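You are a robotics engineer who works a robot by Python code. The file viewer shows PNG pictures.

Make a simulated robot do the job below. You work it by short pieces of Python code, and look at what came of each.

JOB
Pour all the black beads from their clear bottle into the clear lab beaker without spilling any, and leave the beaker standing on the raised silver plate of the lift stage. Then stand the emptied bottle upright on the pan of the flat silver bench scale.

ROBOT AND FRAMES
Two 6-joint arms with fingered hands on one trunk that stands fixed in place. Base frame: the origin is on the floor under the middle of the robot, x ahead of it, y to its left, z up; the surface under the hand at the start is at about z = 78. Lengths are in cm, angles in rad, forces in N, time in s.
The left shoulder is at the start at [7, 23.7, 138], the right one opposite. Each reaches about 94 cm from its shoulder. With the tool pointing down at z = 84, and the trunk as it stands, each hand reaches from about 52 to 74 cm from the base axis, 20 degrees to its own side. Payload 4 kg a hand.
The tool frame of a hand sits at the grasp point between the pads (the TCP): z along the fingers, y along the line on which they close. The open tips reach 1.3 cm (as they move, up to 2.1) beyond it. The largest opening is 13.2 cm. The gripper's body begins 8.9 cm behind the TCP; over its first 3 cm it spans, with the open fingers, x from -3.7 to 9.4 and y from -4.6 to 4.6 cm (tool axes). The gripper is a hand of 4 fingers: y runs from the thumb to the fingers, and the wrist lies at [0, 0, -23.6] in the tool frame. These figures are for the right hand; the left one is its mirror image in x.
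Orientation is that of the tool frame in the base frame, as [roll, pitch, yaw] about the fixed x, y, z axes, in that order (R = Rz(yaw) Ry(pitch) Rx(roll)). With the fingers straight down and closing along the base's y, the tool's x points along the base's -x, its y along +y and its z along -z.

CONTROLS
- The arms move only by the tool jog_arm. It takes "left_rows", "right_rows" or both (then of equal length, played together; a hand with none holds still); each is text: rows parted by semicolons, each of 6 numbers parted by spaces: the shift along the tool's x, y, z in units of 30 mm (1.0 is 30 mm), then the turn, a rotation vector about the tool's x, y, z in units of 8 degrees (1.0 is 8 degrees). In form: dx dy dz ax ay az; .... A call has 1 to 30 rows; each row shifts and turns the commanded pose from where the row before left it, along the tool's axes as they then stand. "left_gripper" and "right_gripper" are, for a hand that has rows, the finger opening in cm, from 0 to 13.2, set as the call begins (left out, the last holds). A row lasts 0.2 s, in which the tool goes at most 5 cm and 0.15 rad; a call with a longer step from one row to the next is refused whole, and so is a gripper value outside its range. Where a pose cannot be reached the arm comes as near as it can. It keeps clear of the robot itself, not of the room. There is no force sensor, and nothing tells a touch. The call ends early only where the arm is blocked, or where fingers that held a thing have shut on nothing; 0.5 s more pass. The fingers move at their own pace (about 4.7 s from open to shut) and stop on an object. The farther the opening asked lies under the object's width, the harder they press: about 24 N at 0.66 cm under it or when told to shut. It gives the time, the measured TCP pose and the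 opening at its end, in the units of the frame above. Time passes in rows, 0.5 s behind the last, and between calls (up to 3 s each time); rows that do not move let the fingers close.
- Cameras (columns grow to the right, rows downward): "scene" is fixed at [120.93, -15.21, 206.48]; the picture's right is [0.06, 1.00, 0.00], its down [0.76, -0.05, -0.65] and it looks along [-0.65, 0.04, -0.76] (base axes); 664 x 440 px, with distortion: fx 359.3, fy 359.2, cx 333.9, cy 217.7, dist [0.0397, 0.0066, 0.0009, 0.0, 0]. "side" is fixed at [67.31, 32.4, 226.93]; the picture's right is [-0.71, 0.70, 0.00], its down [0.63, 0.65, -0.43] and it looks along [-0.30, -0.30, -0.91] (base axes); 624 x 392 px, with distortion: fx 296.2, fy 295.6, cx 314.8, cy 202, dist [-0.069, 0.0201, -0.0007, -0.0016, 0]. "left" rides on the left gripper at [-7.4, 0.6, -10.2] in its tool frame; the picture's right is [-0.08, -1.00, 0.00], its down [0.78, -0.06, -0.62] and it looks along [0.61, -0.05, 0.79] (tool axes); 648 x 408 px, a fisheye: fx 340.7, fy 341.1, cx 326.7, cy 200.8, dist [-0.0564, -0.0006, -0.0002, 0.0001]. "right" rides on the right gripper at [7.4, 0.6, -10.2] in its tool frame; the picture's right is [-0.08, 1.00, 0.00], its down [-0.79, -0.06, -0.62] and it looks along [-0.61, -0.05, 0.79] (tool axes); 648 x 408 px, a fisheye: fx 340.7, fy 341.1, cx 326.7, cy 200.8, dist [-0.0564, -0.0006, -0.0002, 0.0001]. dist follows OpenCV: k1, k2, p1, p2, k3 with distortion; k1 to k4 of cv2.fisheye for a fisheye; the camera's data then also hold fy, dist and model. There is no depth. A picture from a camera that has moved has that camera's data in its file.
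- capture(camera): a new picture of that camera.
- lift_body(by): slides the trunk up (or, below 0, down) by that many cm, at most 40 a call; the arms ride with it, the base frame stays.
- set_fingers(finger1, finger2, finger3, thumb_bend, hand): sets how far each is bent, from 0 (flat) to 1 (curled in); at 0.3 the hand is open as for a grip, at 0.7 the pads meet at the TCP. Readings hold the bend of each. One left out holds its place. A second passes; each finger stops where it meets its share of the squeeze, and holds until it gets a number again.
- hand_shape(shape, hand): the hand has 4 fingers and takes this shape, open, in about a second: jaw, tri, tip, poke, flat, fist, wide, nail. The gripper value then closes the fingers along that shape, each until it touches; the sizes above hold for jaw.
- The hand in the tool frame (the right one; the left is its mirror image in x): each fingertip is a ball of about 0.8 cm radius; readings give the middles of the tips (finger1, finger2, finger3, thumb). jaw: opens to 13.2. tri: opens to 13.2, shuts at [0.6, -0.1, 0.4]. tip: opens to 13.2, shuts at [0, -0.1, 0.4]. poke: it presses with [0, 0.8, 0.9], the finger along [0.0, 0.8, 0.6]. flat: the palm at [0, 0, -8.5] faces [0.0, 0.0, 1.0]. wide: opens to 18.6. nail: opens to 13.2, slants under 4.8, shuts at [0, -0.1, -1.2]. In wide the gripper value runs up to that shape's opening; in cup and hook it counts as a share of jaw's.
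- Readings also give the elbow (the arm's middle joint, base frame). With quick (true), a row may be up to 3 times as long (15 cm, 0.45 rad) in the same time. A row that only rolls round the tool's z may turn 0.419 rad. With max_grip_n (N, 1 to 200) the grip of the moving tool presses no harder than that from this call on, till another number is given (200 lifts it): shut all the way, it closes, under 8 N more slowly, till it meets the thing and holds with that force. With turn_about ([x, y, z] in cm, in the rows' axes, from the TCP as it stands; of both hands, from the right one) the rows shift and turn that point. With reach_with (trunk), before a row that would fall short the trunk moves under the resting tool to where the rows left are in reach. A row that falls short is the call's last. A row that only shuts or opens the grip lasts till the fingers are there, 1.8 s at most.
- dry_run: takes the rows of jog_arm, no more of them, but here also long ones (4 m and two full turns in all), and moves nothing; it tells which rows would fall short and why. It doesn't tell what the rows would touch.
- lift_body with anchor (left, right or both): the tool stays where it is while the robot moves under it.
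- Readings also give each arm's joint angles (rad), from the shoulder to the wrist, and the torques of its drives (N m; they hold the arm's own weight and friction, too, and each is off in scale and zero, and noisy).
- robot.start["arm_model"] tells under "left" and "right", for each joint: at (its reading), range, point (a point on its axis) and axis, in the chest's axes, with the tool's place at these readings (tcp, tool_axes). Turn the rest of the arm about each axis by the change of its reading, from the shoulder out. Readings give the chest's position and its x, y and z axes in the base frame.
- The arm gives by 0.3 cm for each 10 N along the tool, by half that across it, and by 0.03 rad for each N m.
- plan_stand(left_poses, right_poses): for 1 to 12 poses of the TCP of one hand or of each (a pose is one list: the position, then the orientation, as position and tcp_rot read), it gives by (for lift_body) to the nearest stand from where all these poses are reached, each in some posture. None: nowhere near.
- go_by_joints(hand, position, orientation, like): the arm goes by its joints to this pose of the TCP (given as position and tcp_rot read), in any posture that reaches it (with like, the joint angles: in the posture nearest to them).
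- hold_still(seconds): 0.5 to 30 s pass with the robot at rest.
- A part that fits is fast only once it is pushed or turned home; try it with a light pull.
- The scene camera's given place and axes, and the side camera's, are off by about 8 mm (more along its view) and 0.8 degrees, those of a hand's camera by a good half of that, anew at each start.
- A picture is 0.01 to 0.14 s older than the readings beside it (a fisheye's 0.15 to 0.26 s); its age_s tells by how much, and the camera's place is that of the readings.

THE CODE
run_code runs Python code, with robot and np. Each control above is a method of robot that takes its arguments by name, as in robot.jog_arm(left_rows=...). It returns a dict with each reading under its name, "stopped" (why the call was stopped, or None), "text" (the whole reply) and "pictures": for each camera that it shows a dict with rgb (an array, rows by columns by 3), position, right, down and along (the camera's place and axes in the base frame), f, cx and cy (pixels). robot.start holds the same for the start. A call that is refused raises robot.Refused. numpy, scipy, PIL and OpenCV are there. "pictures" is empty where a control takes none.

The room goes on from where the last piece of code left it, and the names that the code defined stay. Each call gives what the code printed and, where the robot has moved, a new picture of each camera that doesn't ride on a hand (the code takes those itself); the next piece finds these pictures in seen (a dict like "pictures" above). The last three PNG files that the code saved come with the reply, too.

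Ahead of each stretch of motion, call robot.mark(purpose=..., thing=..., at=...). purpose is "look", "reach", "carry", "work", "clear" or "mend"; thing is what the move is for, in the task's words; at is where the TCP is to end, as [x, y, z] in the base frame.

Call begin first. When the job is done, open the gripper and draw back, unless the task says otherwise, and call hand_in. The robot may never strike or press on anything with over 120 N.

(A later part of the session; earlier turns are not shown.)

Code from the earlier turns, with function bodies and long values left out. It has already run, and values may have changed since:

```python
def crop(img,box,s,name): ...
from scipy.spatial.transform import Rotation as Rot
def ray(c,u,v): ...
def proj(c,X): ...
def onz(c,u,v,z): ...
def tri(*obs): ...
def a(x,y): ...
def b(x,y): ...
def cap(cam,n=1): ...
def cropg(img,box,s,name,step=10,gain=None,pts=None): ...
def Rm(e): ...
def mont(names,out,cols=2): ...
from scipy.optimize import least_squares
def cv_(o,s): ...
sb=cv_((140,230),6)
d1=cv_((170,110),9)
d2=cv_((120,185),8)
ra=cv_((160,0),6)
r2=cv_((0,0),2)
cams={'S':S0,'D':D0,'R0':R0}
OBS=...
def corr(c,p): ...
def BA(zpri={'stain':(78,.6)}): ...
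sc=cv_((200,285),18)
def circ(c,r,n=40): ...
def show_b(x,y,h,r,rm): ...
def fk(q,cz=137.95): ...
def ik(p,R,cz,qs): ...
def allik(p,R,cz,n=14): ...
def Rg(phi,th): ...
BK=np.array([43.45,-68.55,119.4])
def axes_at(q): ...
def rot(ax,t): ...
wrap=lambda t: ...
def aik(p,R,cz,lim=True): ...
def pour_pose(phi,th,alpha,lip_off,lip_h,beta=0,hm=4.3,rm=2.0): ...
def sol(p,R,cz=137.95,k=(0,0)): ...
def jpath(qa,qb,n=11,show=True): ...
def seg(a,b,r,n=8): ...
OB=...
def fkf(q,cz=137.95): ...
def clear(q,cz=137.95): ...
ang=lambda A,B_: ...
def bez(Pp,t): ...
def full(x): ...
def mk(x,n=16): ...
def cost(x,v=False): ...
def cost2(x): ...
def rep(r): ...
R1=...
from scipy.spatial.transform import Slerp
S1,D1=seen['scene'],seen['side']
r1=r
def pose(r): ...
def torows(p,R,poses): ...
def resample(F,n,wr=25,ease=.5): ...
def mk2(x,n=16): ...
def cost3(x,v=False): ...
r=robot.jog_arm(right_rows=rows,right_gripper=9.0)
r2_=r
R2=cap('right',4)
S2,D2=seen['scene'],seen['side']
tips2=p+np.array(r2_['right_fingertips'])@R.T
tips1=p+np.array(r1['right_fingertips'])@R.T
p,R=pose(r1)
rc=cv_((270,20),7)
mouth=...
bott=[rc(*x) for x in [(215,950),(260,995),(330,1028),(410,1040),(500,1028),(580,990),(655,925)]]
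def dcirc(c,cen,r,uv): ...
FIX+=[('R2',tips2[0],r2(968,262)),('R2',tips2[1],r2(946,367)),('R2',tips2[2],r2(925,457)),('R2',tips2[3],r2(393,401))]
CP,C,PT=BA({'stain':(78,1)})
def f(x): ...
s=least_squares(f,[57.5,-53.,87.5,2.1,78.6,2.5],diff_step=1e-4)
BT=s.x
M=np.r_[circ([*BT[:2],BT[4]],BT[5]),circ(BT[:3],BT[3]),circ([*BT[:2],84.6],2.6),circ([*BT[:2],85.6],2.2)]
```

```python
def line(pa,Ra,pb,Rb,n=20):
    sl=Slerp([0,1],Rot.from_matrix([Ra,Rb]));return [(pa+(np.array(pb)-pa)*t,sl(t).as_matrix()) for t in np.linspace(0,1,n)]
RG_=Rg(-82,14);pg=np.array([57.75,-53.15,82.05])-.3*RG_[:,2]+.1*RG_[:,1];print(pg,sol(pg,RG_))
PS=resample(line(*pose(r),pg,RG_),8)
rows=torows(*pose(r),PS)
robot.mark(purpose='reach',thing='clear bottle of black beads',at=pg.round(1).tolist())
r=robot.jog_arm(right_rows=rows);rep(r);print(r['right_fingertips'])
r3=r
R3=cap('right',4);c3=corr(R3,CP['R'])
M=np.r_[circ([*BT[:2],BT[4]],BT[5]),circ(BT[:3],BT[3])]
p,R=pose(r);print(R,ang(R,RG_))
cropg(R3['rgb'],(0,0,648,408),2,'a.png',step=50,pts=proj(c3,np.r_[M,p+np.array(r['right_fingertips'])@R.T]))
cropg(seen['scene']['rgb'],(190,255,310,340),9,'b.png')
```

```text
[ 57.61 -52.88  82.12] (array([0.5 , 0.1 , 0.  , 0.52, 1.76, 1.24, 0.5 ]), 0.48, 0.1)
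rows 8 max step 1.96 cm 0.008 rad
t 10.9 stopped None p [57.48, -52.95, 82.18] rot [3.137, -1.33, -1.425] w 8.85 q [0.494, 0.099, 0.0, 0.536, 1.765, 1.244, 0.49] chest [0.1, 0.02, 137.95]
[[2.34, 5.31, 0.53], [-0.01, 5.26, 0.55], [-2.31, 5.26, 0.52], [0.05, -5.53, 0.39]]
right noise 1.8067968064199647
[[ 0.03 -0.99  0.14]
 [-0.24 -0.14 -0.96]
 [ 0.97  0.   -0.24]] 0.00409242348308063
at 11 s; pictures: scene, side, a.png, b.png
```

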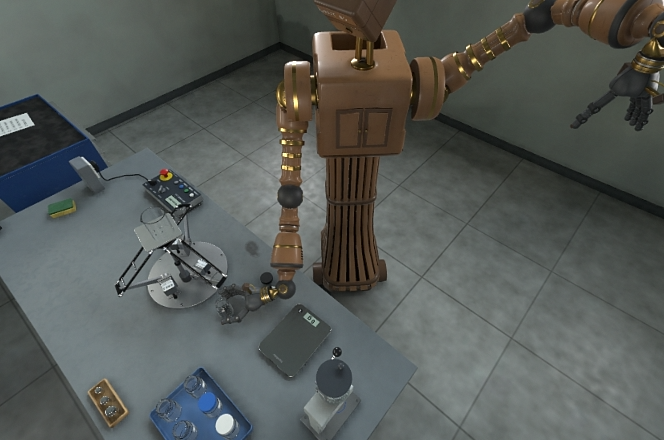

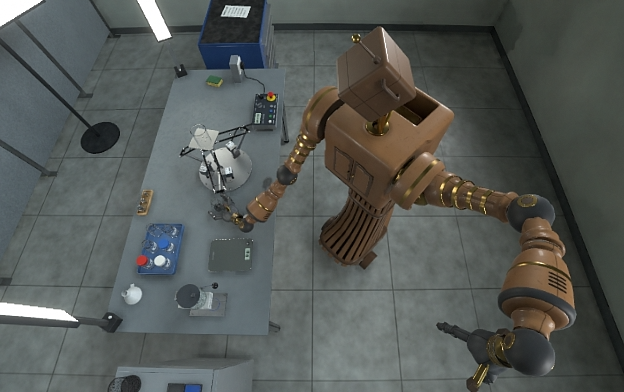

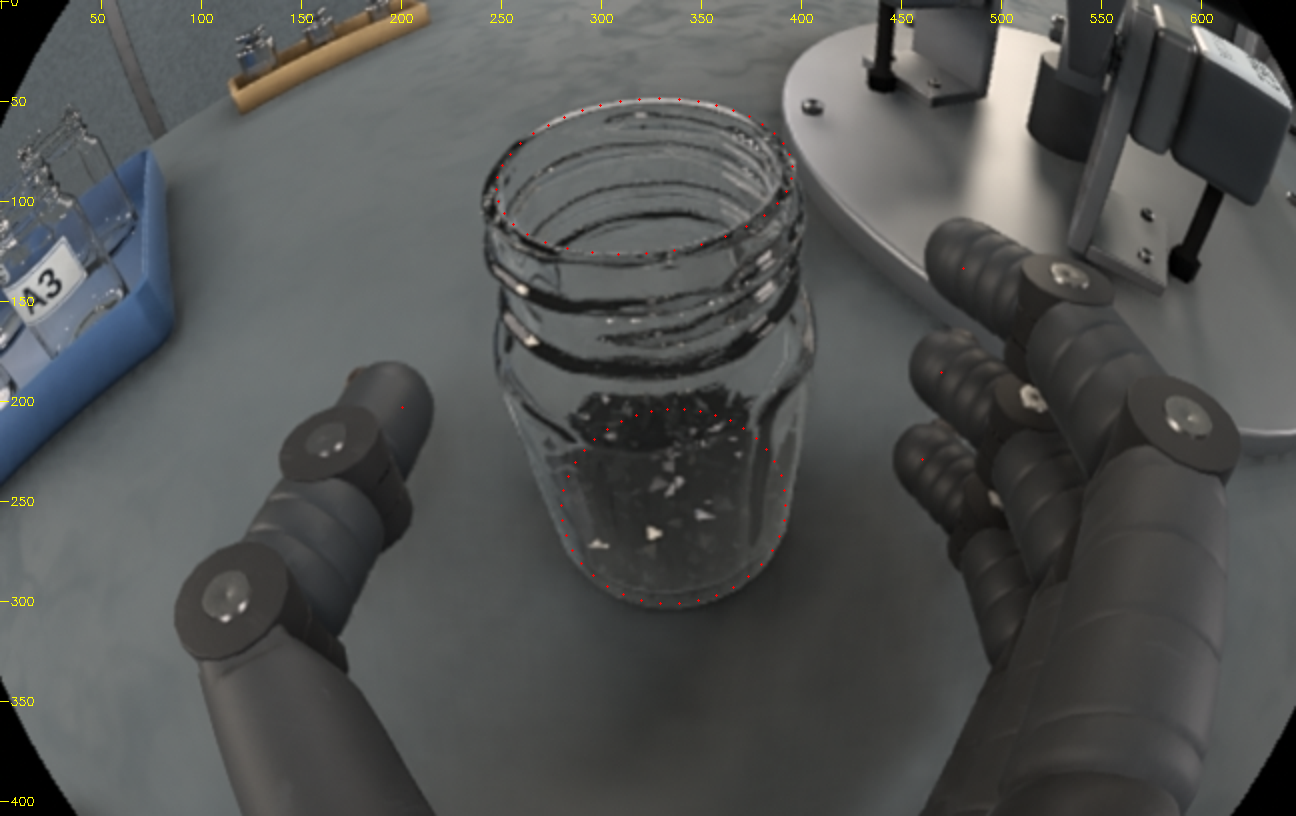

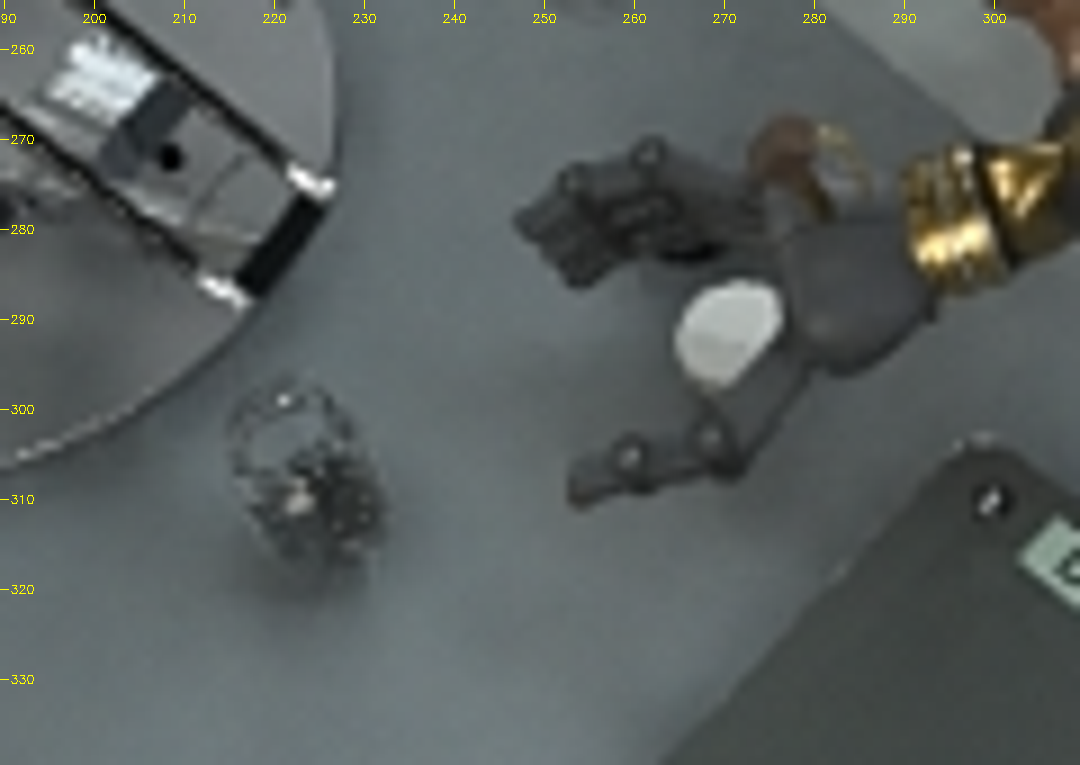

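```python
r=robot.jog_arm(right_rows='0 0 0 0 0 0',right_gripper=3.5,max_grip_n=20);rep(r);print(r['right_fingertips'],r['right_bend'])
r4=r
R4=cap('right',2);c4=corr(R4,CP['R'])
p,R=pose(r)
cropg(R4['rgb'],(0,0,648,408),2,'a.png',step=50,pts=proj(c4,np.r_[M,p+np.array(r['right_fingertips'])@R.T]))
```

```text
t 12.6 stopped None p [57.48, -52.93, 82.19] rot [3.134, -1.328, -1.426] w 4.53 q [0.494, 0.099, 0.0, 0.539, 1.766, 1.244, 0.487] chest [0.09, 0.02, 137.95]
[[2.35, 2.58, 0.5], [-0.05, 2.77, 0.45], [-2.29, 2.67, 0.45], [0.06, -3.65, 0.25]] [0.6, 0.59, 0.59, 0.54]
right noise 3.503559478453463
at 13 s; pictures: scene, side, a.png
```

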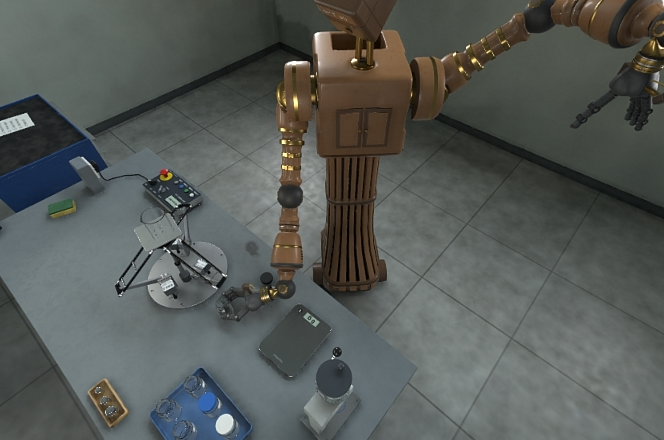

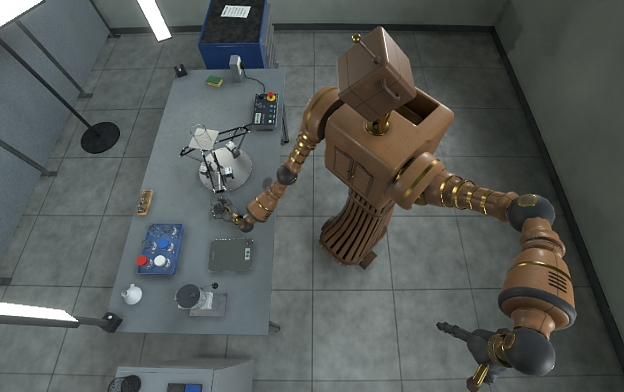

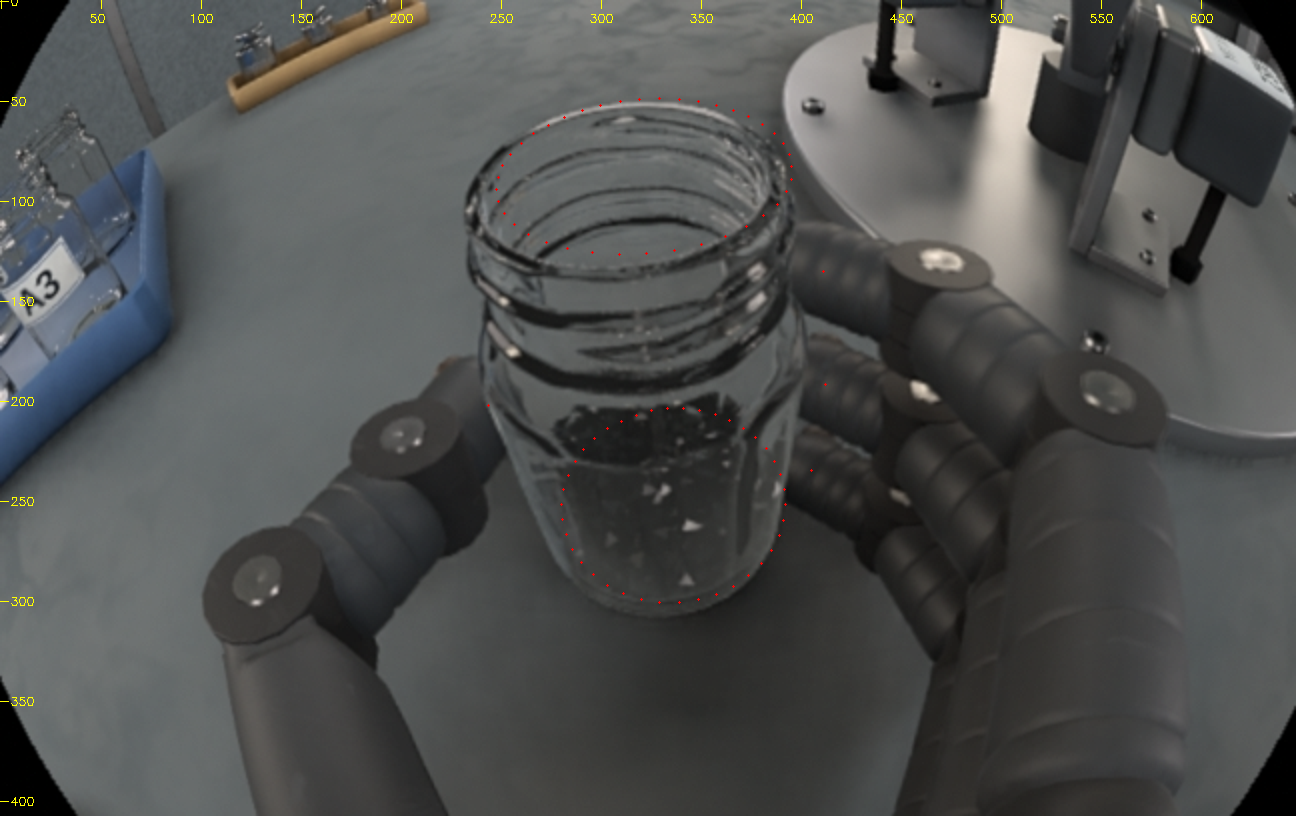

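```python
cropg(R4['rgb'],(220,35,420,320),4,'a.png',gain=1)
cropg(R3['rgb'],(220,35,420,320),4,'b.png',gain=1)
p,R=pose(r4)
def toolcam(c,p,R):
    c2=dict(c);c2['position']=R.T@(c['position']-p)
    for k in ('right','down','along'): c2[k]=R.T@c[k]
    return c2
CT=toolcam(c4,p,R);print(CT['position'])
for nm,uv,x in [('f1 dip',(940,262),3.3),('f1 pip',(1106,391),3.4),('th dip',(402,434),1.1),('th pip',(258,582),1.2)]:
    o,d=ray(CT,*r2(*uv));print(nm,o+d*(x-o[0])/d[0])
```

```text
[ 7.66  0.05 -9.75]
f1 dip [ 3.3   4.05 -1.08]
f1 pip [ 3.4   5.05 -4.52]
th dip [ 1.1  -4.55 -1.75]
th pip [ 1.2  -5.98 -5.01]
at 13 s; pictures: a.png, b.png
```

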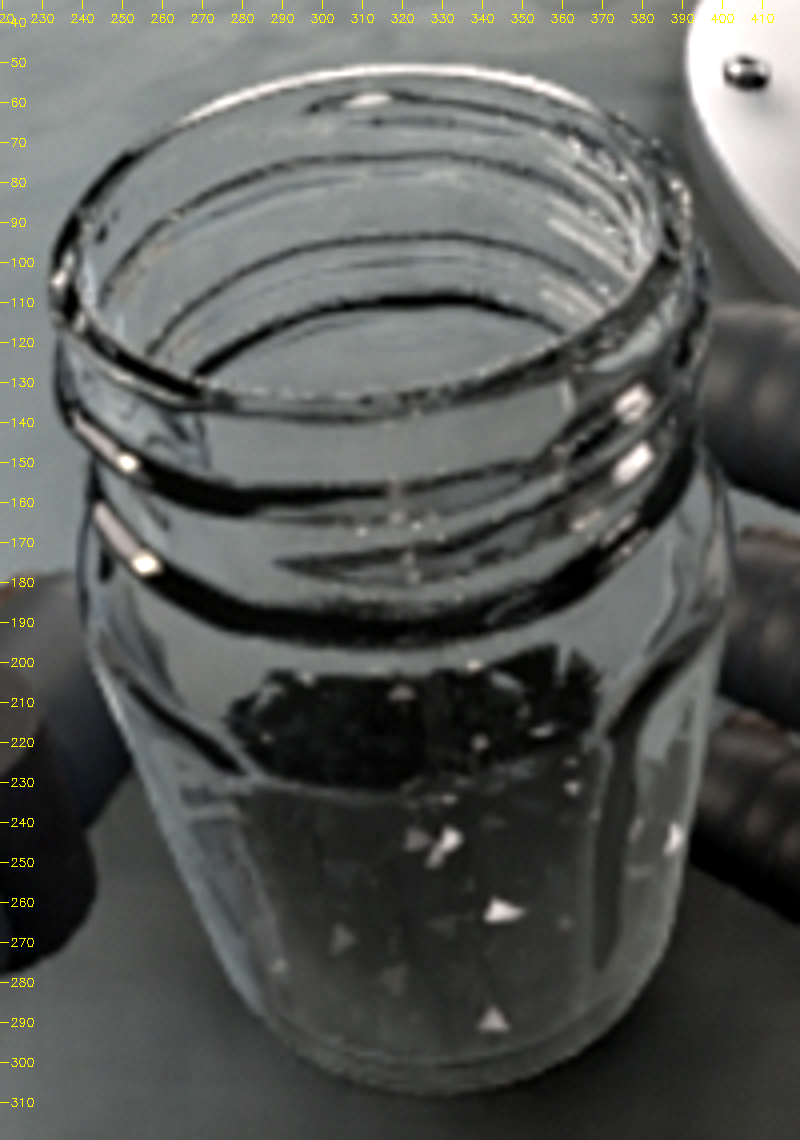

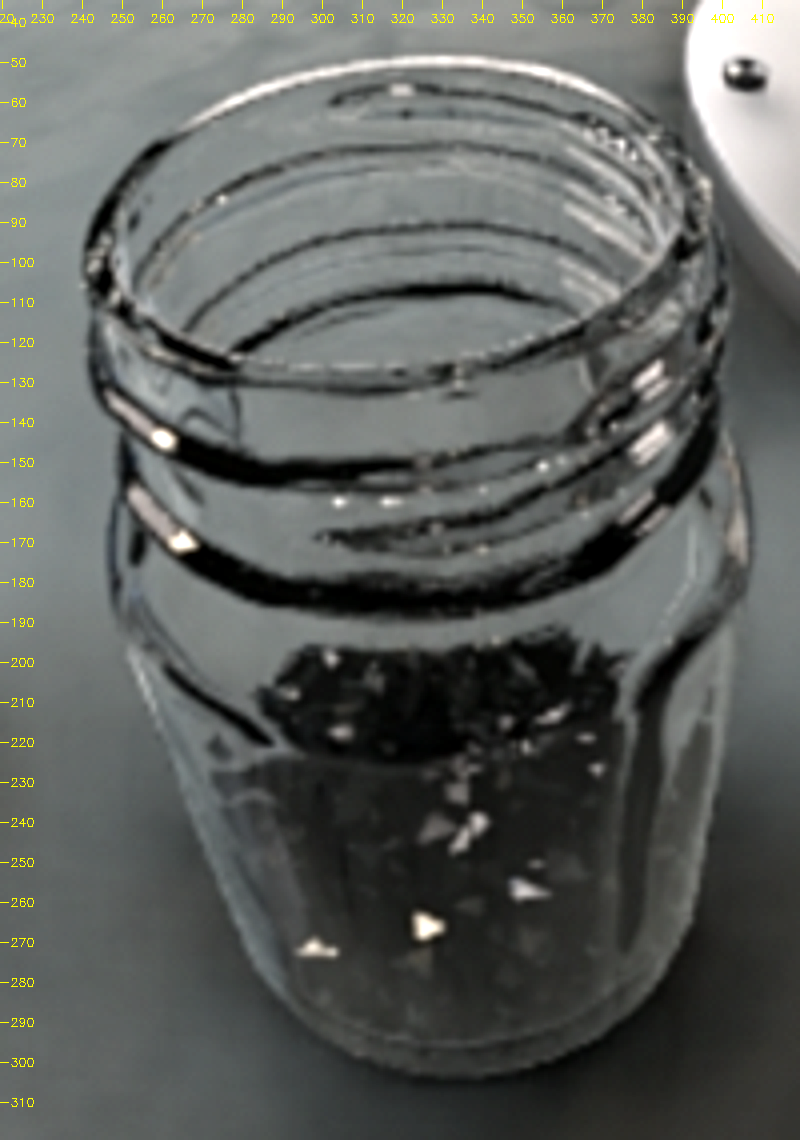

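```python
rd=cv_((220,35),4)
m4=[rd(*x) for x in [(72,265),(125,165),(230,102),(320,77),(420,68),(520,80),(600,118),(655,180),(665,235),(610,320),(520,368),(410,398),(310,402),(200,388),(120,348)]]
m3=[rd(*x) for x in [(108,245),(160,150),(240,100),(340,70),(450,62),(550,78),(630,118),(688,190),(630,295),(540,345),(440,370),(330,368),(230,355),(150,320)]]
b4=[rd(*x) for x in [(255,1015),(320,1068),(435,1096),(540,1070),(620,1018),(668,950)]]
b3=[rd(*x) for x in [(275,990),(345,1050),(460,1080),(570,1052),(640,1000),(690,925)]]
def f(x):
    M=[x[0],x[1],x[2]];Bo=[x[0],x[1],x[4]]
    return np.r_[dcirc(C['R2'],M,x[3],mouth),dcirc(C['R2'],Bo,x[5],bott),dcirc(c3,M,x[3],m3),dcirc(c3,Bo,x[5],b3)]
s=least_squares(f,BT,diff_step=1e-4);print(s.x,np.std(s.fun));BT2=s.x
f=lambda x:np.r_[dcirc(c4,[x[0],x[1],x[2]],BT2[3],m4),dcirc(c4,[x[3],x[4],x[2]-BT2[2]+BT2[4]],BT2[5],b4)]
s=least_squares(f,[58,-52.9,87.2,58,-52.9],diff_step=1e-4);print(s.x,np.std(s.fun))
p4,R4r=pose(r4)
MT=R4r.T@(s.x[:3]-p4);UT=R4r.T@np.array([0,0,1.]);HB=BT2[2]-BT2[4];print(MT,UT,HB)
def bpose(az,alpha,off,h,beta=180,rm=1.95):
    # az: compass direction in which the bottle tips
    yb=np.array([0,1.,0]);yb-=UT*(yb@UT);yb/=np.linalg.norm(yb);fw=np.cross(UT,yb)
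    b_=np.radians(beta);dT=-np.cos(b_)*yb+np.sin(b_)*fw
    d=np.array([np.cos(np.radians(az)),np.sin(np.radians(az)),0]);up=np.array([0,0,1.])
    R=rot(np.cross(up,d),np.radians(alpha))@np.c_[d,np.cross(up,d),up]@np.c_[dT,np.cross(UT,dT),UT].T
    return BK+d*off+up*h-R@(MT+rm*dT),R
def handpts():
    L=[]
    for x in (2.3,0,-2.3): L+=[seg([x,2.6,.5],[x,4.05,-1.1],.95,4),seg([x,4.05,-1.1],[x,5.05,-4.5],1.2,6),seg([x,5.05,-4.5],[x,3.3,-9],1.3,6)]
    L+=[seg([0,-3.65,.25],[0,-4.55,-1.75],1.1,4),seg([0,-4.55,-1.75],[0,-6,-5],1.3,5),seg([0,-6,-5],[0,-3,-9],1.4,5),[[0,0,-12,4.8],[0,0,-17,4],[0,0,-23.6,4.8],[8,.6,-11.3,2.6],[-4.7,.2,-12.1,2.3]]]
    e1=np.cross(UT,[0,1,0]);e1/=np.linalg.norm(e1);e2=np.cross(UT,e1);t=np.linspace(0,2*np.pi,36,endpoint=False)
    for dz,rr in [(0,2.15),(.5,2.25),(1,2.25),(1.5,2.25),(2,2.45),(2.5,2.6),(3,2.6),(4,2.6),(5,2.6),(6,2.6),(7,2.6),(8,2.6),(HB,2.6)]:
        L.append(np.c_[MT-dz*UT+rr*(np.outer(np.cos(t),e1)+np.outer(np.sin(t),e2)),0*t])
    return np.vstack(L)
HPT=handpts()
def cbeak(p,R):
    X=p+HPT[:,:3]@R.T-BK;rr=np.hypot(X[:,0],X[:,1]);return (np.hypot(rr-3.5,np.maximum(X[:,2],0))-HPT[:,3]-.1).min()
def cobs(p,R):
    X=p+HPT[:,:3]@R.T;O=OB[4:];return (np.linalg.norm(X[:,None]-O[None,:,:3],axis=2)-HPT[:,3,None]-O[None,:,3]).min()
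BK=np.array([43.45,-68.65,119.45])
for az in (-180,-190,-200):
  for al,off in [(0,-5),(30,-3),(50,-2),(70,-1.5),(80,-1.5),(90,-1.5),(100,-1.5),(110,-1.4),(125,-1.2),(140,-1.2),(150,-1.3)]:
    for h in np.arange(12,-1,-.1):
        if cbeak(*bpose(az,al,off,h))<.8: break
    p,R=bpose(az,al,off,h+.1);print(az,al,round(h+.1,1),p,sol(p,R),round(cobs(p,R),1))
```

```text
[ 57.85 -53.03  87.21   1.94  78.6    2.65] 0.7536866798509917
[ 58.01 -52.68  87.29  58.04 -52.75] 0.7936053548859917
[ 4.91 -0.55 -1.4 ] [ 0.97  0.   -0.24] 8.604852125865847
-180 0 9.3 [ 49.84 -68.83 123.65] (array([ 0.35,  0.77,  0.  ,  1.78,  2.55,  1.83, -0.46]), 0.18, 0.7) 9.7
-180 30 9.4 [ 50.21 -68.83 125.13] (array([0.27, 0.88, 0.  , 1.87, 2.67, 1.78, 0.11]), 0.19, 0.77) 9.9
-180 50 7.3 [ 50.26 -68.83 124.54] (array([0.18, 0.93, 0.  , 1.9 , 2.69, 1.71, 0.53]), 0.17, 0.8) 8.2
-180 70 6.2 [ 50.22 -68.83 125.21] (array([0.12, 0.97, 0.  , 1.92, 2.66, 1.67, 0.92]), 0.2, 0.82) 8.4
-180 80 5.9 [ 50.22 -68.83 125.84] (array([0.1 , 0.98, 0.  , 1.93, 2.63, 1.65, 1.11]), 0.23, 0.83) 9.1
-180 90 5.4 [ 50.05 -68.83 126.24] (array([0.08, 0.98, 0.  , 1.93, 2.59, 1.64, 1.29]), 0.27, 0.83) 9.4
-180 100 4.6 [ 49.74 -68.83 126.31] (array([0.06, 0.98, 0.  , 1.93, 2.54, 1.62, 1.48]), 0.32, 0.83) 9.0
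-180 110 3.8 [ 49.17 -68.83 126.31] (array([0.04, 0.98, 0.  , 1.93, 2.49, 1.62, 1.67]), 0.37, 0.83) 8.7
-180 125 2.6 [ 48.03 -68.83 126.12] (array([0.  , 0.97, 0.  , 1.92, 2.42, 1.64, 1.95]), 0.37, 0.82) 7.0
-180 140 1.4 [ 46.86 -68.83 125.66] (array([-0.01,  0.94,  0.  ,  1.91,  2.33,  1.65,  2.23]), 0.36, 0.81) 4.8
-180 150 0.7 [ 46.1  -68.83 125.27] (array([-0.02,  0.92,  0.  ,  1.89,  2.28,  1.66,  2.4 ]), 0.34, 0.79) 3.4
-190 0 9.3 [ 49.72 -69.93 123.65] (array([ 0.48,  0.68,  0.  ,  1.61,  2.38,  1.86, -0.47]), 0.14, 0.63) 9.6
-190 30 9.4 [ 50.08 -70.   125.13] (array([0.41, 0.75, 0.  , 1.71, 2.48, 1.81, 0.05]), 0.19, 0.68) 9.9
-190 50 7.3 [ 50.12 -70.01 124.54] (array([0.33, 0.78, 0.  , 1.76, 2.49, 1.76, 0.44]), 0.25, 0.7) 8.1
-190 70 6.2 [ 50.09 -70.   125.21] (array([0.28, 0.81, 0.  , 1.79, 2.46, 1.71, 0.81]), 0.3, 0.72) 8.5
-190 80 5.9 [ 50.09 -70.   125.84] (array([0.26, 0.81, 0.  , 1.79, 2.43, 1.69, 0.99]), 0.32, 0.72) 9.1
-190 90 5.4 [ 49.92 -69.97 126.24] (array([0.25, 0.81, 0.  , 1.8 , 2.4 , 1.67, 1.17]), 0.34, 0.73) 9.5
-190 100 4.6 [ 49.61 -69.92 126.31] (array([0.23, 0.81, 0.  , 1.79, 2.35, 1.66, 1.36]), 0.35, 0.72) 9.0
-190 110 3.8 [ 49.05 -69.82 126.31] (array([0.2 , 0.81, 0.  , 1.8 , 2.31, 1.65, 1.54]), 0.35, 0.72) 8.7
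-190 125 2.6 [ 47.93 -69.62 126.12] (array([0.17, 0.8 , 0.  , 1.79, 2.24, 1.66, 1.83]), 0.35, 0.72) 7.0
-190 140 1.4 [ 46.78 -69.42 125.66] (array([0.15, 0.79, 0.  , 1.78, 2.16, 1.68, 2.1 ]), 0.33, 0.71) 4.7
-190 150 0.7 [ 46.02 -69.28 125.27] (array([0.14, 0.77, 0.  , 1.77, 2.12, 1.69, 2.29]), 0.31, 0.7) 3.4
-200 0 9.3 [ 49.4  -71.   123.65] (array([ 0.6 ,  0.63,  0.  ,  1.42,  2.25,  1.9 , -0.43]), 0.1, 0.59) 9.7
-200 30 9.4 [ 49.74 -71.13 125.13] (array([0.53, 0.67, 0.  , 1.54, 2.32, 1.85, 0.06]), 0.16, 0.62) 9.8
-200 50 7.3 [ 49.79 -71.14 124.54] (array([0.46, 0.69, 0.  , 1.59, 2.33, 1.8 , 0.43]), 0.21, 0.64) 8.2
-200 70 6.2 [ 49.75 -71.13 125.21] (array([0.41, 0.71, 0.  , 1.63, 2.3 , 1.75, 0.78]), 0.26, 0.65) 8.4
-200 80 5.9 [ 49.75 -71.13 125.84] (array([0.4 , 0.71, 0.  , 1.64, 2.27, 1.73, 0.95]), 0.28, 0.65) 9.0
-200 90 5.4 [ 49.6  -71.07 126.24] (array([0.38, 0.71, 0.  , 1.64, 2.24, 1.71, 1.13]), 0.29, 0.65) 9.4
-200 100 4.6 [ 49.3  -70.97 126.31] (array([0.36, 0.71, 0.  , 1.64, 2.2 , 1.7 , 1.31]), 0.31, 0.65) 9.1
-200 110 3.8 [ 48.77 -70.77 126.31] (array([0.34, 0.71, 0.  , 1.64, 2.15, 1.7 , 1.5 ]), 0.31, 0.65) 8.8
-200 125 2.6 [ 47.7  -70.38 126.12] (array([0.31, 0.7 , 0.  , 1.64, 2.09, 1.71, 1.77]), 0.3, 0.65) 7.0
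-200 140 1.4 [ 46.6  -69.98 125.66] (array([0.29, 0.69, 0.  , 1.63, 2.02, 1.72, 2.05]), 0.28, 0.64) 4.8
-200 150 0.7 [ 45.88 -69.72 125.27] (array([0.28, 0.68, 0.  , 1.62, 1.98, 1.74, 2.24]), 0.27, 0.63) 3.7
at 13 s; pictures: none, as the robot has not moved
```

```python
ALS=[(30,-3),(55,-2),(75,-1.6),(90,-1.5),(105,-1.4),(120,-1.2),(140,-1.2)]
def minh(al,off,beta,az=0,mg=.7):
    for h in np.arange(11,-.15,-.1):
        if cbeak(*bpose(az,al,off,h,beta))<mg: break
    return h+.1
for beta in (-50,-40,-30,-20,-10,0,20,50,90,120,135,150,165):
    H=[minh(al,off,beta) for al,off in ALS];print('beta',beta,np.round(H,1))
    for cz in (145.6,137.95):
        o=[]
        for phi in range(-160,61,10):
            az=phi+90-beta
            L=[sol(*bpose(az,al,off,h,beta),cz) for (al,off),h in zip(ALS,H)]
            if all(l is not None for l in L) and min(l[1] for l in L)>-.06: o.append('%d:%.2f/%.2f'%(phi,min(l[1] for l in L),max(l[2] for l in L)))
        print('    ',cz,' '.join(o))
```

```text
beta -50 [ 8.6 10.2 10.1  8.8  0.8  7.4  8.1]
     145.6 
     137.95 
beta -40 [7.7 8.5 8.2 6.5 0.8 0.2 0. ]
     145.6 -110:-0.00/0.91 -100:0.08/0.95 -90:0.15/0.97 -80:0.08/0.98
     137.95 
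beta -30 [7.7 8.5 8.1 5.9 0.8 0.2 0. ]
     145.6 -100:0.01/0.91 -90:0.08/0.98
     137.95 
beta -20 [7.9 8.4 7.4 1.3 0.8 0.2 0. ]
     145.6 -90:0.01/0.94
     137.95 
beta -10 [7.7 7.7 5.7 1.3 0.8 0.2 0. ]
     145.6 30:0.20/1.00
     137.95 
beta 0 [7.2 6.2 2.  1.3 0.8 0.2 0. ]
     145.6 40:0.48/0.98
     137.95 
beta 20 [6.6 2.8 2.  1.3 0.8 0.2 0. ]
     145.6 
     137.95 
beta 50 [3.6 2.8 2.  1.3 0.8 0.2 0. ]
     145.6 
     137.95 
beta 90 [3.6 2.8 2.  1.3 0.8 0.2 0. ]
     145.6 
     137.95 
beta 120 [4.4 3.7 2.6 1.7 0.9 0.5 0. ]
     145.6 
     137.95 
beta 135 [4.9 4.4 3.4 2.5 1.6 0.9 0.1]
     145.6 
     137.95 
beta 150 [6.4 5.  4.3 3.4 2.4 1.6 0.6]
     145.6 -150:0.01/0.75 -140:-0.02/0.85
     137.95 
beta 165 [8.  5.9 5.  4.3 3.2 2.3 1. ]
     145.6 -150:0.06/0.57 -140:0.05/0.60 -130:0.07/0.65 -120:0.11/0.72 -110:0.15/0.82 -100:-0.04/0.95
     137.95 -150:-0.02/0.60 -140:-0.01/0.64 -130:0.02/0.71 -120:0.05/0.81 -110:0.02/0.95
at 13 s; pictures: none, as the robot has not moved
```

```python
ALS2=[(55,-2.5,4),(75,-1.6,2),(90,-1.5,1.3),(105,-1.4,.8),(120,-1.2,.5),(135,-1.2,.3)]
for beta in (-15,0,20,45,70,95,120,135,150):
    PSs={phi:[bpose(phi+90-beta,al,off,h,beta) for al,off,h in ALS2] for phi in range(-170,71,10)}
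    for cz in (145.6,138,128,118,108,98,88):
        best={}
        for phi,L in PSs.items():
            res={}
            for pp in L:
                for k,q,m,s_ in aik(*pp,cz): res.setdefault(k,[]).append((min(m,(1-s_)*3),q))
            for k,v in res.items():
                if len(v)==len(L) and np.abs(np.diff([x[1] for x in v],axis=0)).max()<1.2:
                    m=min(x[0] for x in v)
                    if m>best.get(k,(0.04,))[0]: best[k]=(round(float(m),2),phi)
        if best: print(beta,cz,best)
for al,off,h in [(0,-7,8),(30,-5,7)]+ALS2:
    print(al,sol(*bpose(15,al,off,h,-15),145.6),sol(*bpose(0,al,off,h,0),145.6),sol(*bpose(-20,al,off,h,0),98))
```

```text
-15 145.6 {(0, 0): (0.1, -80), (0, 1): (0.1, -80)}
-15 108 {(0, 1): (0.07, -130)}
-15 98 {(0, 1): (0.28, -120), (0, 0): (0.08, 30), (1, 0): (0.1, 30)}
-15 88 {(0, 1): (0.47, -110), (1, 0): (0.27, 20), (1, 1): (0.18, -90)}
0 145.6 {(0, 0): (0.09, 40)}
0 138 {(0, 0): (0.06, 50)}
0 98 {(0, 1): (0.17, -110), (1, 0): (0.12, -80), (1, 1): (0.18, -70)}
0 88 {(0, 1): (0.33, -100), (1, 0): (0.3, -60), (1, 1): (0.38, -50), (0, 0): (0.1, 20)}
20 138 {(1, 0): (0.07, -90)}
20 98 {(1, 0): (0.2, -40), (1, 1): (0.2, -40)}
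20 88 {(0, 1): (0.14, -90), (1, 0): (0.17, -20), (1, 1): (0.33, 0)}
45 98 {(1, 0): (0.18, 10), (1, 1): (0.28, 20)}
70 145.6 {(1, 0): (0.04, -160)}
70 138 {(1, 0): (0.09, -160)}
70 128 {(1, 0): (0.08, -160)}
70 118 {(1, 1): (0.18, 50)}
70 108 {(1, 0): (0.12, 30), (1, 1): (0.18, 40)}
95 145.6 {(1, 1): (0.06, 60)}
95 138 {(1, 1): (0.18, 70)}
95 128 {(1, 0): (0.09, -100), (1, 1): (0.2, 60)}
95 118 {(1, 0): (0.15, -110), (1, 1): (0.06, 50)}
120 108 {(1, 0): (0.21, -70)}
135 128 {(1, 0): (0.05, -170), (1, 1): (0.05, -170)}
135 98 {(1, 0): (0.3, -50), (1, 1): (0.06, -80)}
150 145.6 {(0, 1): (0.08, -130), (1, 1): (0.08, -130)}
150 138 {(1, 1): (0.07, -140)}
150 128 {(1, 1): (0.05, -150), (1, 0): (0.04, -140)}
150 98 {(0, 0): (0.13, -140), (0, 1): (0.13, -140), (1, 0): (0.16, -20)}
150 88 {(0, 0): (0.1, -120), (1, 0): (0.22, -30)}
0 None None (array([ 1.34,  0.64,  0.  ,  1.71,  1.88,  1.93, -1.48]), 0.07, 0.6)
30 (array([-0.56,  1.49,  0.  ,  2.01, -3.11,  2.04,  0.07]), -0.24, 1.0) None (array([ 1.36,  0.61,  0.  ,  1.62,  1.74,  1.88, -1.97]), 0.13, 0.57)
55 (array([-0.3 ,  1.02,  0.  ,  1.9 ,  2.5 ,  1.94, -0.82]), 0.06, 0.85) (array([-0.18,  1.02,  0.  ,  1.95,  2.72,  2.09, -0.92]), -0.09, 0.85) (array([ 1.32,  0.6 ,  0.  ,  1.55,  1.67,  1.84, -2.3 ]), 0.17, 0.57)
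75 (array([-0.28,  0.92,  0.  ,  1.84,  2.29,  1.85, -1.19]), 0.16, 0.8) (array([-0.1 ,  0.89,  0.  ,  1.87,  2.48,  2.04, -1.39]), -0.04, 0.78) (array([ 1.28,  0.6 ,  0.  ,  1.52,  1.64,  1.79, -2.59]), 0.22, 0.57)
90 (array([-0.31,  0.92,  0.  ,  1.84,  2.22,  1.8 , -1.42]), 0.21, 0.8) (array([-0.07,  0.84,  0.  ,  1.84,  2.36,  2.01, -1.7 ]), -0.0, 0.74) (array([ 1.27,  0.6 ,  0.  ,  1.51,  1.61,  1.74, -2.83]), 0.17, 0.57)
105 (array([-0.34,  0.94,  0.  ,  1.84,  2.17,  1.75, -1.65]), 0.26, 0.81) (array([-0.04,  0.8 ,  0.  ,  1.8 ,  2.26,  1.96, -1.99]), 0.05, 0.72) (array([ 1.25,  0.6 ,  0.  ,  1.5 ,  1.6 ,  1.68, -3.06]), -0.06, 0.57)
120 (array([-0.37,  0.96,  0.  ,  1.85,  2.14,  1.69, -1.88]), 0.32, 0.82) (array([-0.01,  0.76,  0.  ,  1.77,  2.17,  1.9 , -2.26]), 0.11, 0.69) (array([1.24, 0.6 , 0.  , 1.48, 1.61, 1.62, 3.  ]), 0.01, 0.56)
135 (array([-0.41,  1.01,  0.  ,  1.87,  2.15,  1.64, -2.1 ]), 0.37, 0.85) (array([ 0.  ,  0.73,  0.  ,  1.74,  2.1 ,  1.83, -2.52]), 0.18, 0.67) (array([1.23, 0.6 , 0.  , 1.47, 1.63, 1.57, 2.76]), 0.24, 0.57)
at 13 s; pictures: none, as the robot has not moved
```

```python
CZ=145.55
KEY=np.array([(55,-5.5,4.2),(70,-2.7,2.8),(80,-1.9,2.1),(90,-1.5,1.6),(105,-1.3,1.2),(120,-1.1,.7),(140,-1.2,.4),(150,-1.3,.4)])
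for beta,az in [(-12,10),(-12,15),(-15,15),(-15,20),(-18,20),(-18,15)]:
    print(beta,az,[(int(al),)+tuple(sol(*bpose(az,al,off,h,beta),CZ)[1:])+(round(float(cbeak(*bpose(az,al,off,h,beta))),1),) if sol(*bpose(az,al,off,h,beta),CZ) else None for al,off,h in KEY])
```

```text
-12 10 [(55, -0.07, 0.92, 2.1), (70, 0.05, 0.82, 1.0), (80, 0.11, 0.79, 1.0), (90, 0.15, 0.77, 1.0), (105, 0.21, 0.78, 1.1), (120, 0.27, 0.78, 1.2), (140, 0.35, 0.8, 1.6), (150, 0.38, 0.82, 1.7)]
-12 15 [(55, -0.11, 0.99, 2.1), (70, 0.08, 0.87, 1.0), (80, 0.13, 0.84, 1.0), (90, 0.17, 0.83, 1.0), (105, 0.23, 0.83, 1.1), (120, 0.29, 0.83, 1.2), (140, 0.36, 0.85, 1.6), (150, 0.39, 0.87, 1.7)]
-15 15 [(55, -0.03, 0.94, 1.9), (70, 0.1, 0.84, 0.7), (80, 0.15, 0.81, 0.9), (90, 0.2, 0.8, 1.0), (105, 0.25, 0.81, 1.2), (120, 0.31, 0.82, 1.2), (140, 0.38, 0.86, 1.6), (150, 0.4, 0.88, 1.7)]
-15 20 [None, (70, 0.12, 0.9, 0.7), (80, 0.18, 0.87, 0.9), (90, 0.22, 0.86, 1.0), (105, 0.27, 0.86, 1.2), (120, 0.32, 0.88, 1.2), (140, 0.37, 0.91, 1.6), (150, 0.38, 0.94, 1.7)]
-18 20 [(55, 0.0, 0.96, 1.6), (70, 0.14, 0.86, 0.5), (80, 0.2, 0.84, 0.7), (90, 0.24, 0.83, 1.0), (105, 0.29, 0.85, 1.1), (120, 0.34, 0.87, 1.2), (140, 0.38, 0.92, 1.6), (150, 0.38, 0.95, 1.7)]
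-18 15 [(55, -0.02, 0.91, 1.6), (70, 0.12, 0.81, 0.5), (80, 0.18, 0.79, 0.7), (90, 0.22, 0.78, 1.0), (105, 0.28, 0.8, 1.1), (120, 0.34, 0.82, 1.2), (140, 0.39, 0.87, 1.6), (150, 0.41, 0.9, 1.7)]
at 13 s; pictures: none, as the robot has not moved
```

```python
BETA,AZ=-13,14
for al,off,h in [(62,-2.6,5.5),(62,-3.5,4.5),(65,-3.5,4),(60,-4,4.5),(60,-2.5,8)]:
    pp=bpose(AZ,al,off,h,BETA);print(al,off,h,pp[0],sol(*pp,CZ),round(cbeak(*pp),1))
pl,Rl=bpose(AZ,62,-4,4.5,BETA);ql=sol(pl,Rl,CZ)[0]
# stage 1: out from under the stage's elbow
pa=np.array([57.0,-44.5,86.5])
F1=[(bez([p4,p4+[0,.3,2.2],p4+[0,4,2.2],pa],t),R4r) for t in np.linspace(0,1,40)]
print([round(float(cobs(*f_)),1) for f_ in F1[::3]],[round(float(cobs(pa+[0,0,z],R4r)),1) for z in range(9)])
pb=pa+[0,0,7.6]
def carry(pb,Rb,n=60):
    sl=Slerp([0,1],Rot.from_matrix([Rb,Rl]))
    sm=lambda t:(lambda u:u*u*(3-2*u))(np.clip((t-.2)/.8,0,1))
    return [(bez([pb,pb+[-2,1,18],pl+[6,16,2.5],pl],t),sl(sm(t)).as_matrix()) for t in np.linspace(0,1,n)]
for p,R in resample(carry(pb,R4r),24):
    print(p,'tilt %.0f'%np.degrees(np.arccos(np.clip((R@UT)[2],-1,1))),sol(p,R,CZ),'beak %.1f obs %.1f'%(cbeak(p,R),cobs(p,R)),fkf(sol(p,R,CZ)[0],CZ)[2] if sol(p,R,CZ) else '')
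```

```text
62 -2.6 5.5 [ 35.41 -70.7  124.79] (array([-0.34,  1.12,  0.  ,  1.95,  2.59,  2.  , -0.9 ]), 0.01, 0.9) 0.2
62 -3.5 4.5 [ 34.54 -70.92 123.79] (array([-0.38,  1.14,  0.  ,  1.95,  2.61,  2.  , -0.85]), 0.0, 0.91) 0.9
65 -3.5 4 [ 34.54 -70.92 123.59] (array([-0.38,  1.11,  0.  ,  1.94,  2.57,  1.99, -0.91]), 0.02, 0.9) 1.2
60 -4 4.5 [ 34.06 -71.04 123.59] (array([-0.41,  1.17,  0.  ,  1.96,  2.66,  2.02, -0.77]), -0.01, 0.92) 1.2
60 -2.5 8 [ 35.52 -70.68 127.09] (array([-0.37,  1.25,  0.  ,  1.99,  2.74,  2.06, -0.8 ]), -0.06, 0.95) 1.2
[3.8, 3.4, 3.1, 2.8, 2.7, 2.7, 2.8, 3.1, 3.5, 4.0, 4.4, 4.8, 5.3, 6.0] [6.0, 5.6, 5.4, 5.3, 5.4, 5.5, 5.8, 6.0, 6.2]
[ 56.86 -44.46  95.19] tilt 0 (array([ 0.33, -0.03,  0.  ,  0.98,  1.75,  1.4 ,  0.23]), 0.37, -0.03) beak 20.8 obs 6.4 [ 21.53 -22.45 112.67]
[ 56.52 -44.45  97.22] tilt 0 (array([ 0.29, -0.04,  0.  ,  1.1 ,  1.76,  1.41,  0.15]), 0.37, -0.04) beak 20.6 obs 6.4 [ 20.37 -22.38 112.18]
[ 55.9  -44.62  99.88] tilt 0 (array([ 0.25, -0.04,  0.  ,  1.23,  1.77,  1.43,  0.05]), 0.37, -0.04) beak 20.2 obs 7.1 [ 19.01 -22.4  111.68]
[ 55.1  -44.97 102.48] tilt 0 (array([ 0.22, -0.03,  0.  ,  1.35,  1.79,  1.44, -0.03]), 0.37, -0.03) beak 19.6 obs 8.4 [ 17.81 -22.56 111.27]
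[ 54.15 -45.5  105.  ] tilt 0 (array([ 0.19, -0.02,  0.  ,  1.47,  1.8 ,  1.46, -0.12]), 0.38, -0.02) beak 18.7 obs 9.9 [ 16.73 -22.91 110.94]
[ 53.09 -46.2  107.37] tilt 1 (array([ 0.16, -0.01,  0.  ,  1.57,  1.82,  1.48, -0.21]), 0.4, -0.01) beak 17.7 obs 10.6 [ 15.88 -23.45 110.71]
[ 51.97 -47.02 109.52] tilt 3 (array([ 0.14,  0.01,  0.  ,  1.65,  1.84,  1.51, -0.3 ]), 0.42, 0.01) beak 16.7 obs 11.1 [ 15.27 -24.16 110.56]
[ 50.84 -47.91 111.44] tilt 6 (array([ 0.13,  0.04,  0.  ,  1.71,  1.85,  1.54, -0.4 ]), 0.44, 0.04) beak 15.6 obs 11.4 [ 14.8  -25.03 110.47]
[ 49.71 -48.87 113.16] tilt 10 (array([ 0.12,  0.07,  0.  ,  1.77,  1.86,  1.57, -0.5 ]), 0.43, 0.07) beak 14.5 obs 11.5 [ 14.41 -26.06 110.45]
[ 48.59 -49.88 114.7 ] tilt 14 (array([ 0.11,  0.1 ,  0.  ,  1.81,  1.87,  1.6 , -0.59]), 0.4, 0.1) beak 13.2 obs 10.2 [ 14.04 -27.24 110.47]
[ 47.48 -50.95 116.1 ] tilt 18 (array([ 0.1 ,  0.14,  0.  ,  1.85,  1.88,  1.64, -0.68]), 0.37, 0.14) beak 11.8 obs 9.2 [ 13.64 -28.57 110.55]
[ 46.38 -52.06 117.37] tilt 22 (array([ 0.09,  0.18,  0.  ,  1.88,  1.89,  1.67, -0.77]), 0.34, 0.18) beak 10.4 obs 8.5 [ 13.2  -30.06 110.71]
[ 45.28 -53.23 118.52] tilt 26 (array([ 0.07,  0.23,  0.  ,  1.91,  1.91,  1.7 , -0.85]), 0.31, 0.22) beak 9.1 obs 7.9 [ 12.68 -31.72 110.97]
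[ 44.18 -54.46 119.57] tilt 31 (array([ 0.05,  0.28,  0.  ,  1.94,  1.93,  1.73, -0.93]), 0.28, 0.28) beak 7.7 obs 7.6 [ 12.05 -33.56 111.35]
[ 43.08 -55.76 120.52] tilt 35 (array([ 0.03,  0.34,  0.  ,  1.96,  1.95,  1.76, -1.  ]), 0.25, 0.33) beak 6.5 obs 7.3 [ 11.32 -35.58 111.9 ]
[ 41.98 -57.14 121.38] tilt 40 (array([ 0.01,  0.4 ,  0.  ,  1.98,  1.99,  1.79, -1.06]), 0.22, 0.39) beak 5.4 obs 7.3 [ 10.46 -37.79 112.66]
[ 40.87 -58.61 122.15] tilt 44 (array([-0.02,  0.48,  0.  ,  2.  ,  2.03,  1.82, -1.1 ]), 0.18, 0.46) beak 4.3 obs 7.6 [  9.48 -40.19 113.71]
[ 39.76 -60.2  122.8 ] tilt 48 (array([-0.06,  0.56,  0.  ,  2.01,  2.08,  1.86, -1.14]), 0.15, 0.53) beak 3.5 obs 7.9 [  8.39 -42.78 115.13]
[ 38.63 -61.91 123.36] tilt 52 (array([-0.1 ,  0.66,  0.  ,  2.01,  2.14,  1.9 , -1.15]), 0.11, 0.61) beak 2.2 obs 8.0 [  7.22 -45.52 117.  ]
[ 37.5  -63.8  123.77] tilt 56 (array([-0.16,  0.76,  0.  ,  2.01,  2.23,  1.93, -1.13]), 0.07, 0.69) beak 1.5 obs 7.4 [  6.05 -48.39 119.46]
[ 36.36 -65.88 124.02] tilt 59 (array([-0.22,  0.88,  0.  ,  2.01,  2.33,  1.97, -1.08]), 0.03, 0.77) beak 1.3 obs 7.0 [  5.01 -51.28 122.61]
[ 35.24 -68.18 124.06] tilt 61 (array([-0.31,  1.01,  0.  ,  1.99,  2.47,  2.  , -0.98]), 0.0, 0.85) beak 1.2 obs 6.7 [  4.31 -54.04 126.48]
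[ 34.45 -70.03 123.92] tilt 62 (array([-0.38,  1.12,  0.  ,  1.97,  2.58,  2.02, -0.88]), -0.01, 0.9) beak 1.4 obs 6.6 [  4.19 -55.88 129.82]
[ 34.05 -71.04 123.79] tilt 62 (array([-0.42,  1.18,  0.  ,  1.96,  2.65,  2.02, -0.81]), -0.01, 0.92) beak 1.3 obs 6.6 [  4.31 -56.75 131.7 ]
at 13 s; pictures: none, as the robot has not moved
```

```python
for beta,az in [(-13,14),(-13,18),(-16,18)]:
  for al,off,h,lat in [(68,-3.6,3.2,1),(68,-3.8,3,2),(70,-3.5,2.8,1.5),(66,-4.2,3,2.5)]:
    p,R=bpose(az,al,off,h,beta);p=p+lat*np.array([-np.sin(np.radians(az)),np.cos(np.radians(az)),0]);print(beta,az,al,off,h,lat,p,sol(p,R,CZ),round(cbeak(p,R),1))
BETA,AZ=-13,16
LAT=np.array([-np.sin(np.radians(AZ)),np.cos(np.radians(AZ)),0])
pl,Rl=bpose(AZ,67,-4,3.2,BETA);pl=pl+2*LAT
def carry(pb,Rb,n=60):
    sl=Slerp([0,1],Rot.from_matrix([Rb,Rl]))
    sm=lambda t:(lambda u:u*u*(3-2*u))(np.clip((t-.15)/.85,0,1))
    return [(bez([pb,pb+[-2,1,18],pl+[3.5,14,1.5],pl],t),sl(sm(t)).as_matrix()) for t in np.linspace(0,1,n)]
for p,R in resample(carry(pb,R4r),24):
    print(p,'tilt %.0f'%np.degrees(np.arccos(np.clip((R@UT)[2],-1,1))),sol(p,R,CZ),'beak %.1f obs %.1f'%(cbeak(p,R),cobs(p,R)))
```

```text
-13 14 68 -3.6 3.2 1 [ 34.21 -69.97 123.09] (array([-0.38,  1.06,  0.  ,  1.95,  2.5 ,  1.98, -1.  ]), 0.02, 0.87) 2.1
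-13 14 68 -3.8 3 2 [ 33.78 -69.05 122.89] (array([-0.39,  1.04,  0.  ,  1.97,  2.47,  2.  , -1.01]), 0.01, 0.86) 2.6
-13 14 70 -3.5 2.8 1.5 [ 34.21 -69.46 122.88] (array([-0.37,  1.03,  0.  ,  1.95,  2.45,  1.98, -1.05]), 0.03, 0.86) 2.3
-13 14 66 -4.2 3 2.5 [ 33.26 -68.66 122.69] (array([-0.41,  1.05,  0.  ,  1.99,  2.49,  2.02, -0.96]), -0.01, 0.87) 2.9
-13 18 68 -3.6 3.2 1 [ 34.33 -70.61 123.09] (array([-0.48,  1.18,  0.  ,  1.97,  2.6 ,  1.97, -0.86]), 0.04, 0.92) 2.1
-13 18 68 -3.8 3 2 [ 33.83 -69.72 122.89] (array([-0.49,  1.16,  0.  ,  2.  ,  2.58,  1.99, -0.88]), 0.02, 0.92) 2.6
-13 18 70 -3.5 2.8 1.5 [ 34.29 -70.1  122.88] (array([-0.47,  1.14,  0.  ,  1.98,  2.55,  1.96, -0.93]), 0.04, 0.91) 2.3
-13 18 66 -4.2 3 2.5 [ 33.28 -69.37 122.69] (array([-0.51,  1.18,  0.  ,  2.01,  2.61,  2.01, -0.82]), -0.01, 0.93) 2.9
-16 18 68 -3.6 3.2 1 [ 34.32 -70.58 123.09] (array([-0.43,  1.09,  0.  ,  1.94,  2.47,  1.95, -0.93]), 0.06, 0.89) 1.8
-16 18 68 -3.8 3 2 [ 33.82 -69.69 122.89] (array([-0.44,  1.08,  0.  ,  1.96,  2.45,  1.96, -0.94]), 0.04, 0.88) 2.6
-16 18 70 -3.5 2.8 1.5 [ 34.28 -70.07 122.88] (array([-0.43,  1.06,  0.  ,  1.94,  2.43,  1.94, -0.98]), 0.07, 0.87) 2.2
-16 18 66 -4.2 3 2.5 [ 33.27 -69.35 122.69] (array([-0.46,  1.09,  0.  ,  1.98,  2.47,  1.99, -0.89]), 0.02, 0.89) 2.9
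[ 56.86 -44.46  95.17] tilt 0 (array([ 0.33, -0.03,  0.  ,  0.98,  1.75,  1.4 ,  0.23]), 0.37, -0.03) beak 20.8 obs 6.4
[ 56.49 -44.46  97.17] tilt 0 (array([ 0.29, -0.04,  0.  ,  1.09,  1.76,  1.41,  0.15]), 0.37, -0.04) beak 20.6 obs 6.4
[ 55.81 -44.62  99.79] tilt 0 (array([ 0.25, -0.04,  0.  ,  1.23,  1.77,  1.43,  0.06]), 0.37, -0.04) beak 20.2 obs 7.1
[ 54.92 -44.98 102.32] tilt 0 (array([ 0.21, -0.03,  0.  ,  1.36,  1.78,  1.44, -0.03]), 0.37, -0.03) beak 19.5 obs 8.2
[ 53.87 -45.51 104.71] tilt 1 (array([ 0.18, -0.02,  0.  ,  1.46,  1.8 ,  1.46, -0.12]), 0.38, -0.02) beak 18.7 obs 9.6
[ 52.73 -46.17 106.89] tilt 3 (array([ 0.16, -0.01,  0.  ,  1.55,  1.81,  1.49, -0.22]), 0.39, -0.01) beak 17.7 obs 10.2
[ 51.55 -46.92 108.84] tilt 6 (array([ 0.14,  0.01,  0.  ,  1.63,  1.82,  1.51, -0.32]), 0.41, 0.01) beak 16.7 obs 10.5
[ 50.36 -47.74 110.58] tilt 9 (array([ 0.12,  0.03,  0.  ,  1.69,  1.82,  1.54, -0.42]), 0.43, 0.03) beak 15.7 obs 10.8
[ 49.17 -48.62 112.15] tilt 13 (array([ 0.1 ,  0.05,  0.  ,  1.75,  1.83,  1.56, -0.52]), 0.44, 0.05) beak 14.6 obs 10.8
[ 47.98 -49.55 113.57] tilt 17 (array([ 0.09,  0.08,  0.  ,  1.8 ,  1.84,  1.59, -0.61]), 0.42, 0.08) beak 13.3 obs 10.3
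[ 46.81 -50.52 114.88] tilt 21 (array([ 0.07,  0.12,  0.  ,  1.84,  1.84,  1.62, -0.7 ]), 0.39, 0.12) beak 12.0 obs 9.2
[ 45.64 -51.54 116.07] tilt 26 (array([ 0.05,  0.16,  0.  ,  1.88,  1.85,  1.64, -0.79]), 0.37, 0.16) beak 10.7 obs 8.2
[ 44.48 -52.62 117.17] tilt 30 (array([ 0.03,  0.2 ,  0.  ,  1.91,  1.87,  1.67, -0.87]), 0.34, 0.2) beak 9.6 obs 7.5
[ 43.33 -53.75 118.18] tilt 34 (array([ 0.01,  0.25,  0.  ,  1.94,  1.89,  1.69, -0.95]), 0.31, 0.25) beak 8.4 obs 6.9
[ 42.19 -54.95 119.12] tilt 39 (array([-0.02,  0.31,  0.  ,  1.97,  1.91,  1.72, -1.02]), 0.29, 0.3) beak 7.4 obs 6.7
[ 41.05 -56.22 119.97] tilt 43 (array([-0.05,  0.37,  0.  ,  1.99,  1.94,  1.75, -1.08]), 0.26, 0.36) beak 6.5 obs 6.7
[ 39.92 -57.57 120.75] tilt 47 (array([-0.08,  0.44,  0.  ,  2.01,  1.98,  1.78, -1.13]), 0.22, 0.43) beak 5.5 obs 6.9
[ 38.8  -59.03 121.44] tilt 52 (array([-0.12,  0.52,  0.  ,  2.03,  2.02,  1.82, -1.17]), 0.19, 0.5) beak 4.7 obs 7.0
[ 37.68 -60.61 122.04] tilt 56 (array([-0.16,  0.61,  0.  ,  2.04,  2.08,  1.86, -1.19]), 0.15, 0.57) beak 3.7 obs 7.2
[ 36.59 -62.36 122.54] tilt 60 (array([-0.22,  0.71,  0.  ,  2.04,  2.16,  1.9 , -1.18]), 0.11, 0.66) beak 2.9 obs 6.8
[ 35.52 -64.32 122.91] tilt 63 (array([-0.28,  0.83,  0.  ,  2.04,  2.25,  1.94, -1.15]), 0.06, 0.74) beak 2.5 obs 6.0
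[ 34.53 -66.55 123.1 ] tilt 66 (array([-0.35,  0.96,  0.  ,  2.03,  2.38,  1.98, -1.07]), 0.03, 0.82) beak 2.7 obs 5.6
[ 33.89 -68.41 123.07] tilt 67 (array([-0.42,  1.07,  0.  ,  2.01,  2.49,  2.  , -0.97]), 0.0, 0.88) beak 2.8 obs 5.3
[ 33.6  -69.44 122.99] tilt 67 (array([-0.45,  1.12,  0.  ,  1.99,  2.55,  2.01, -0.91]), -0.0, 0.9) beak 2.8 obs 5.2
at 13 s; pictures: none, as the robot has not moved
```

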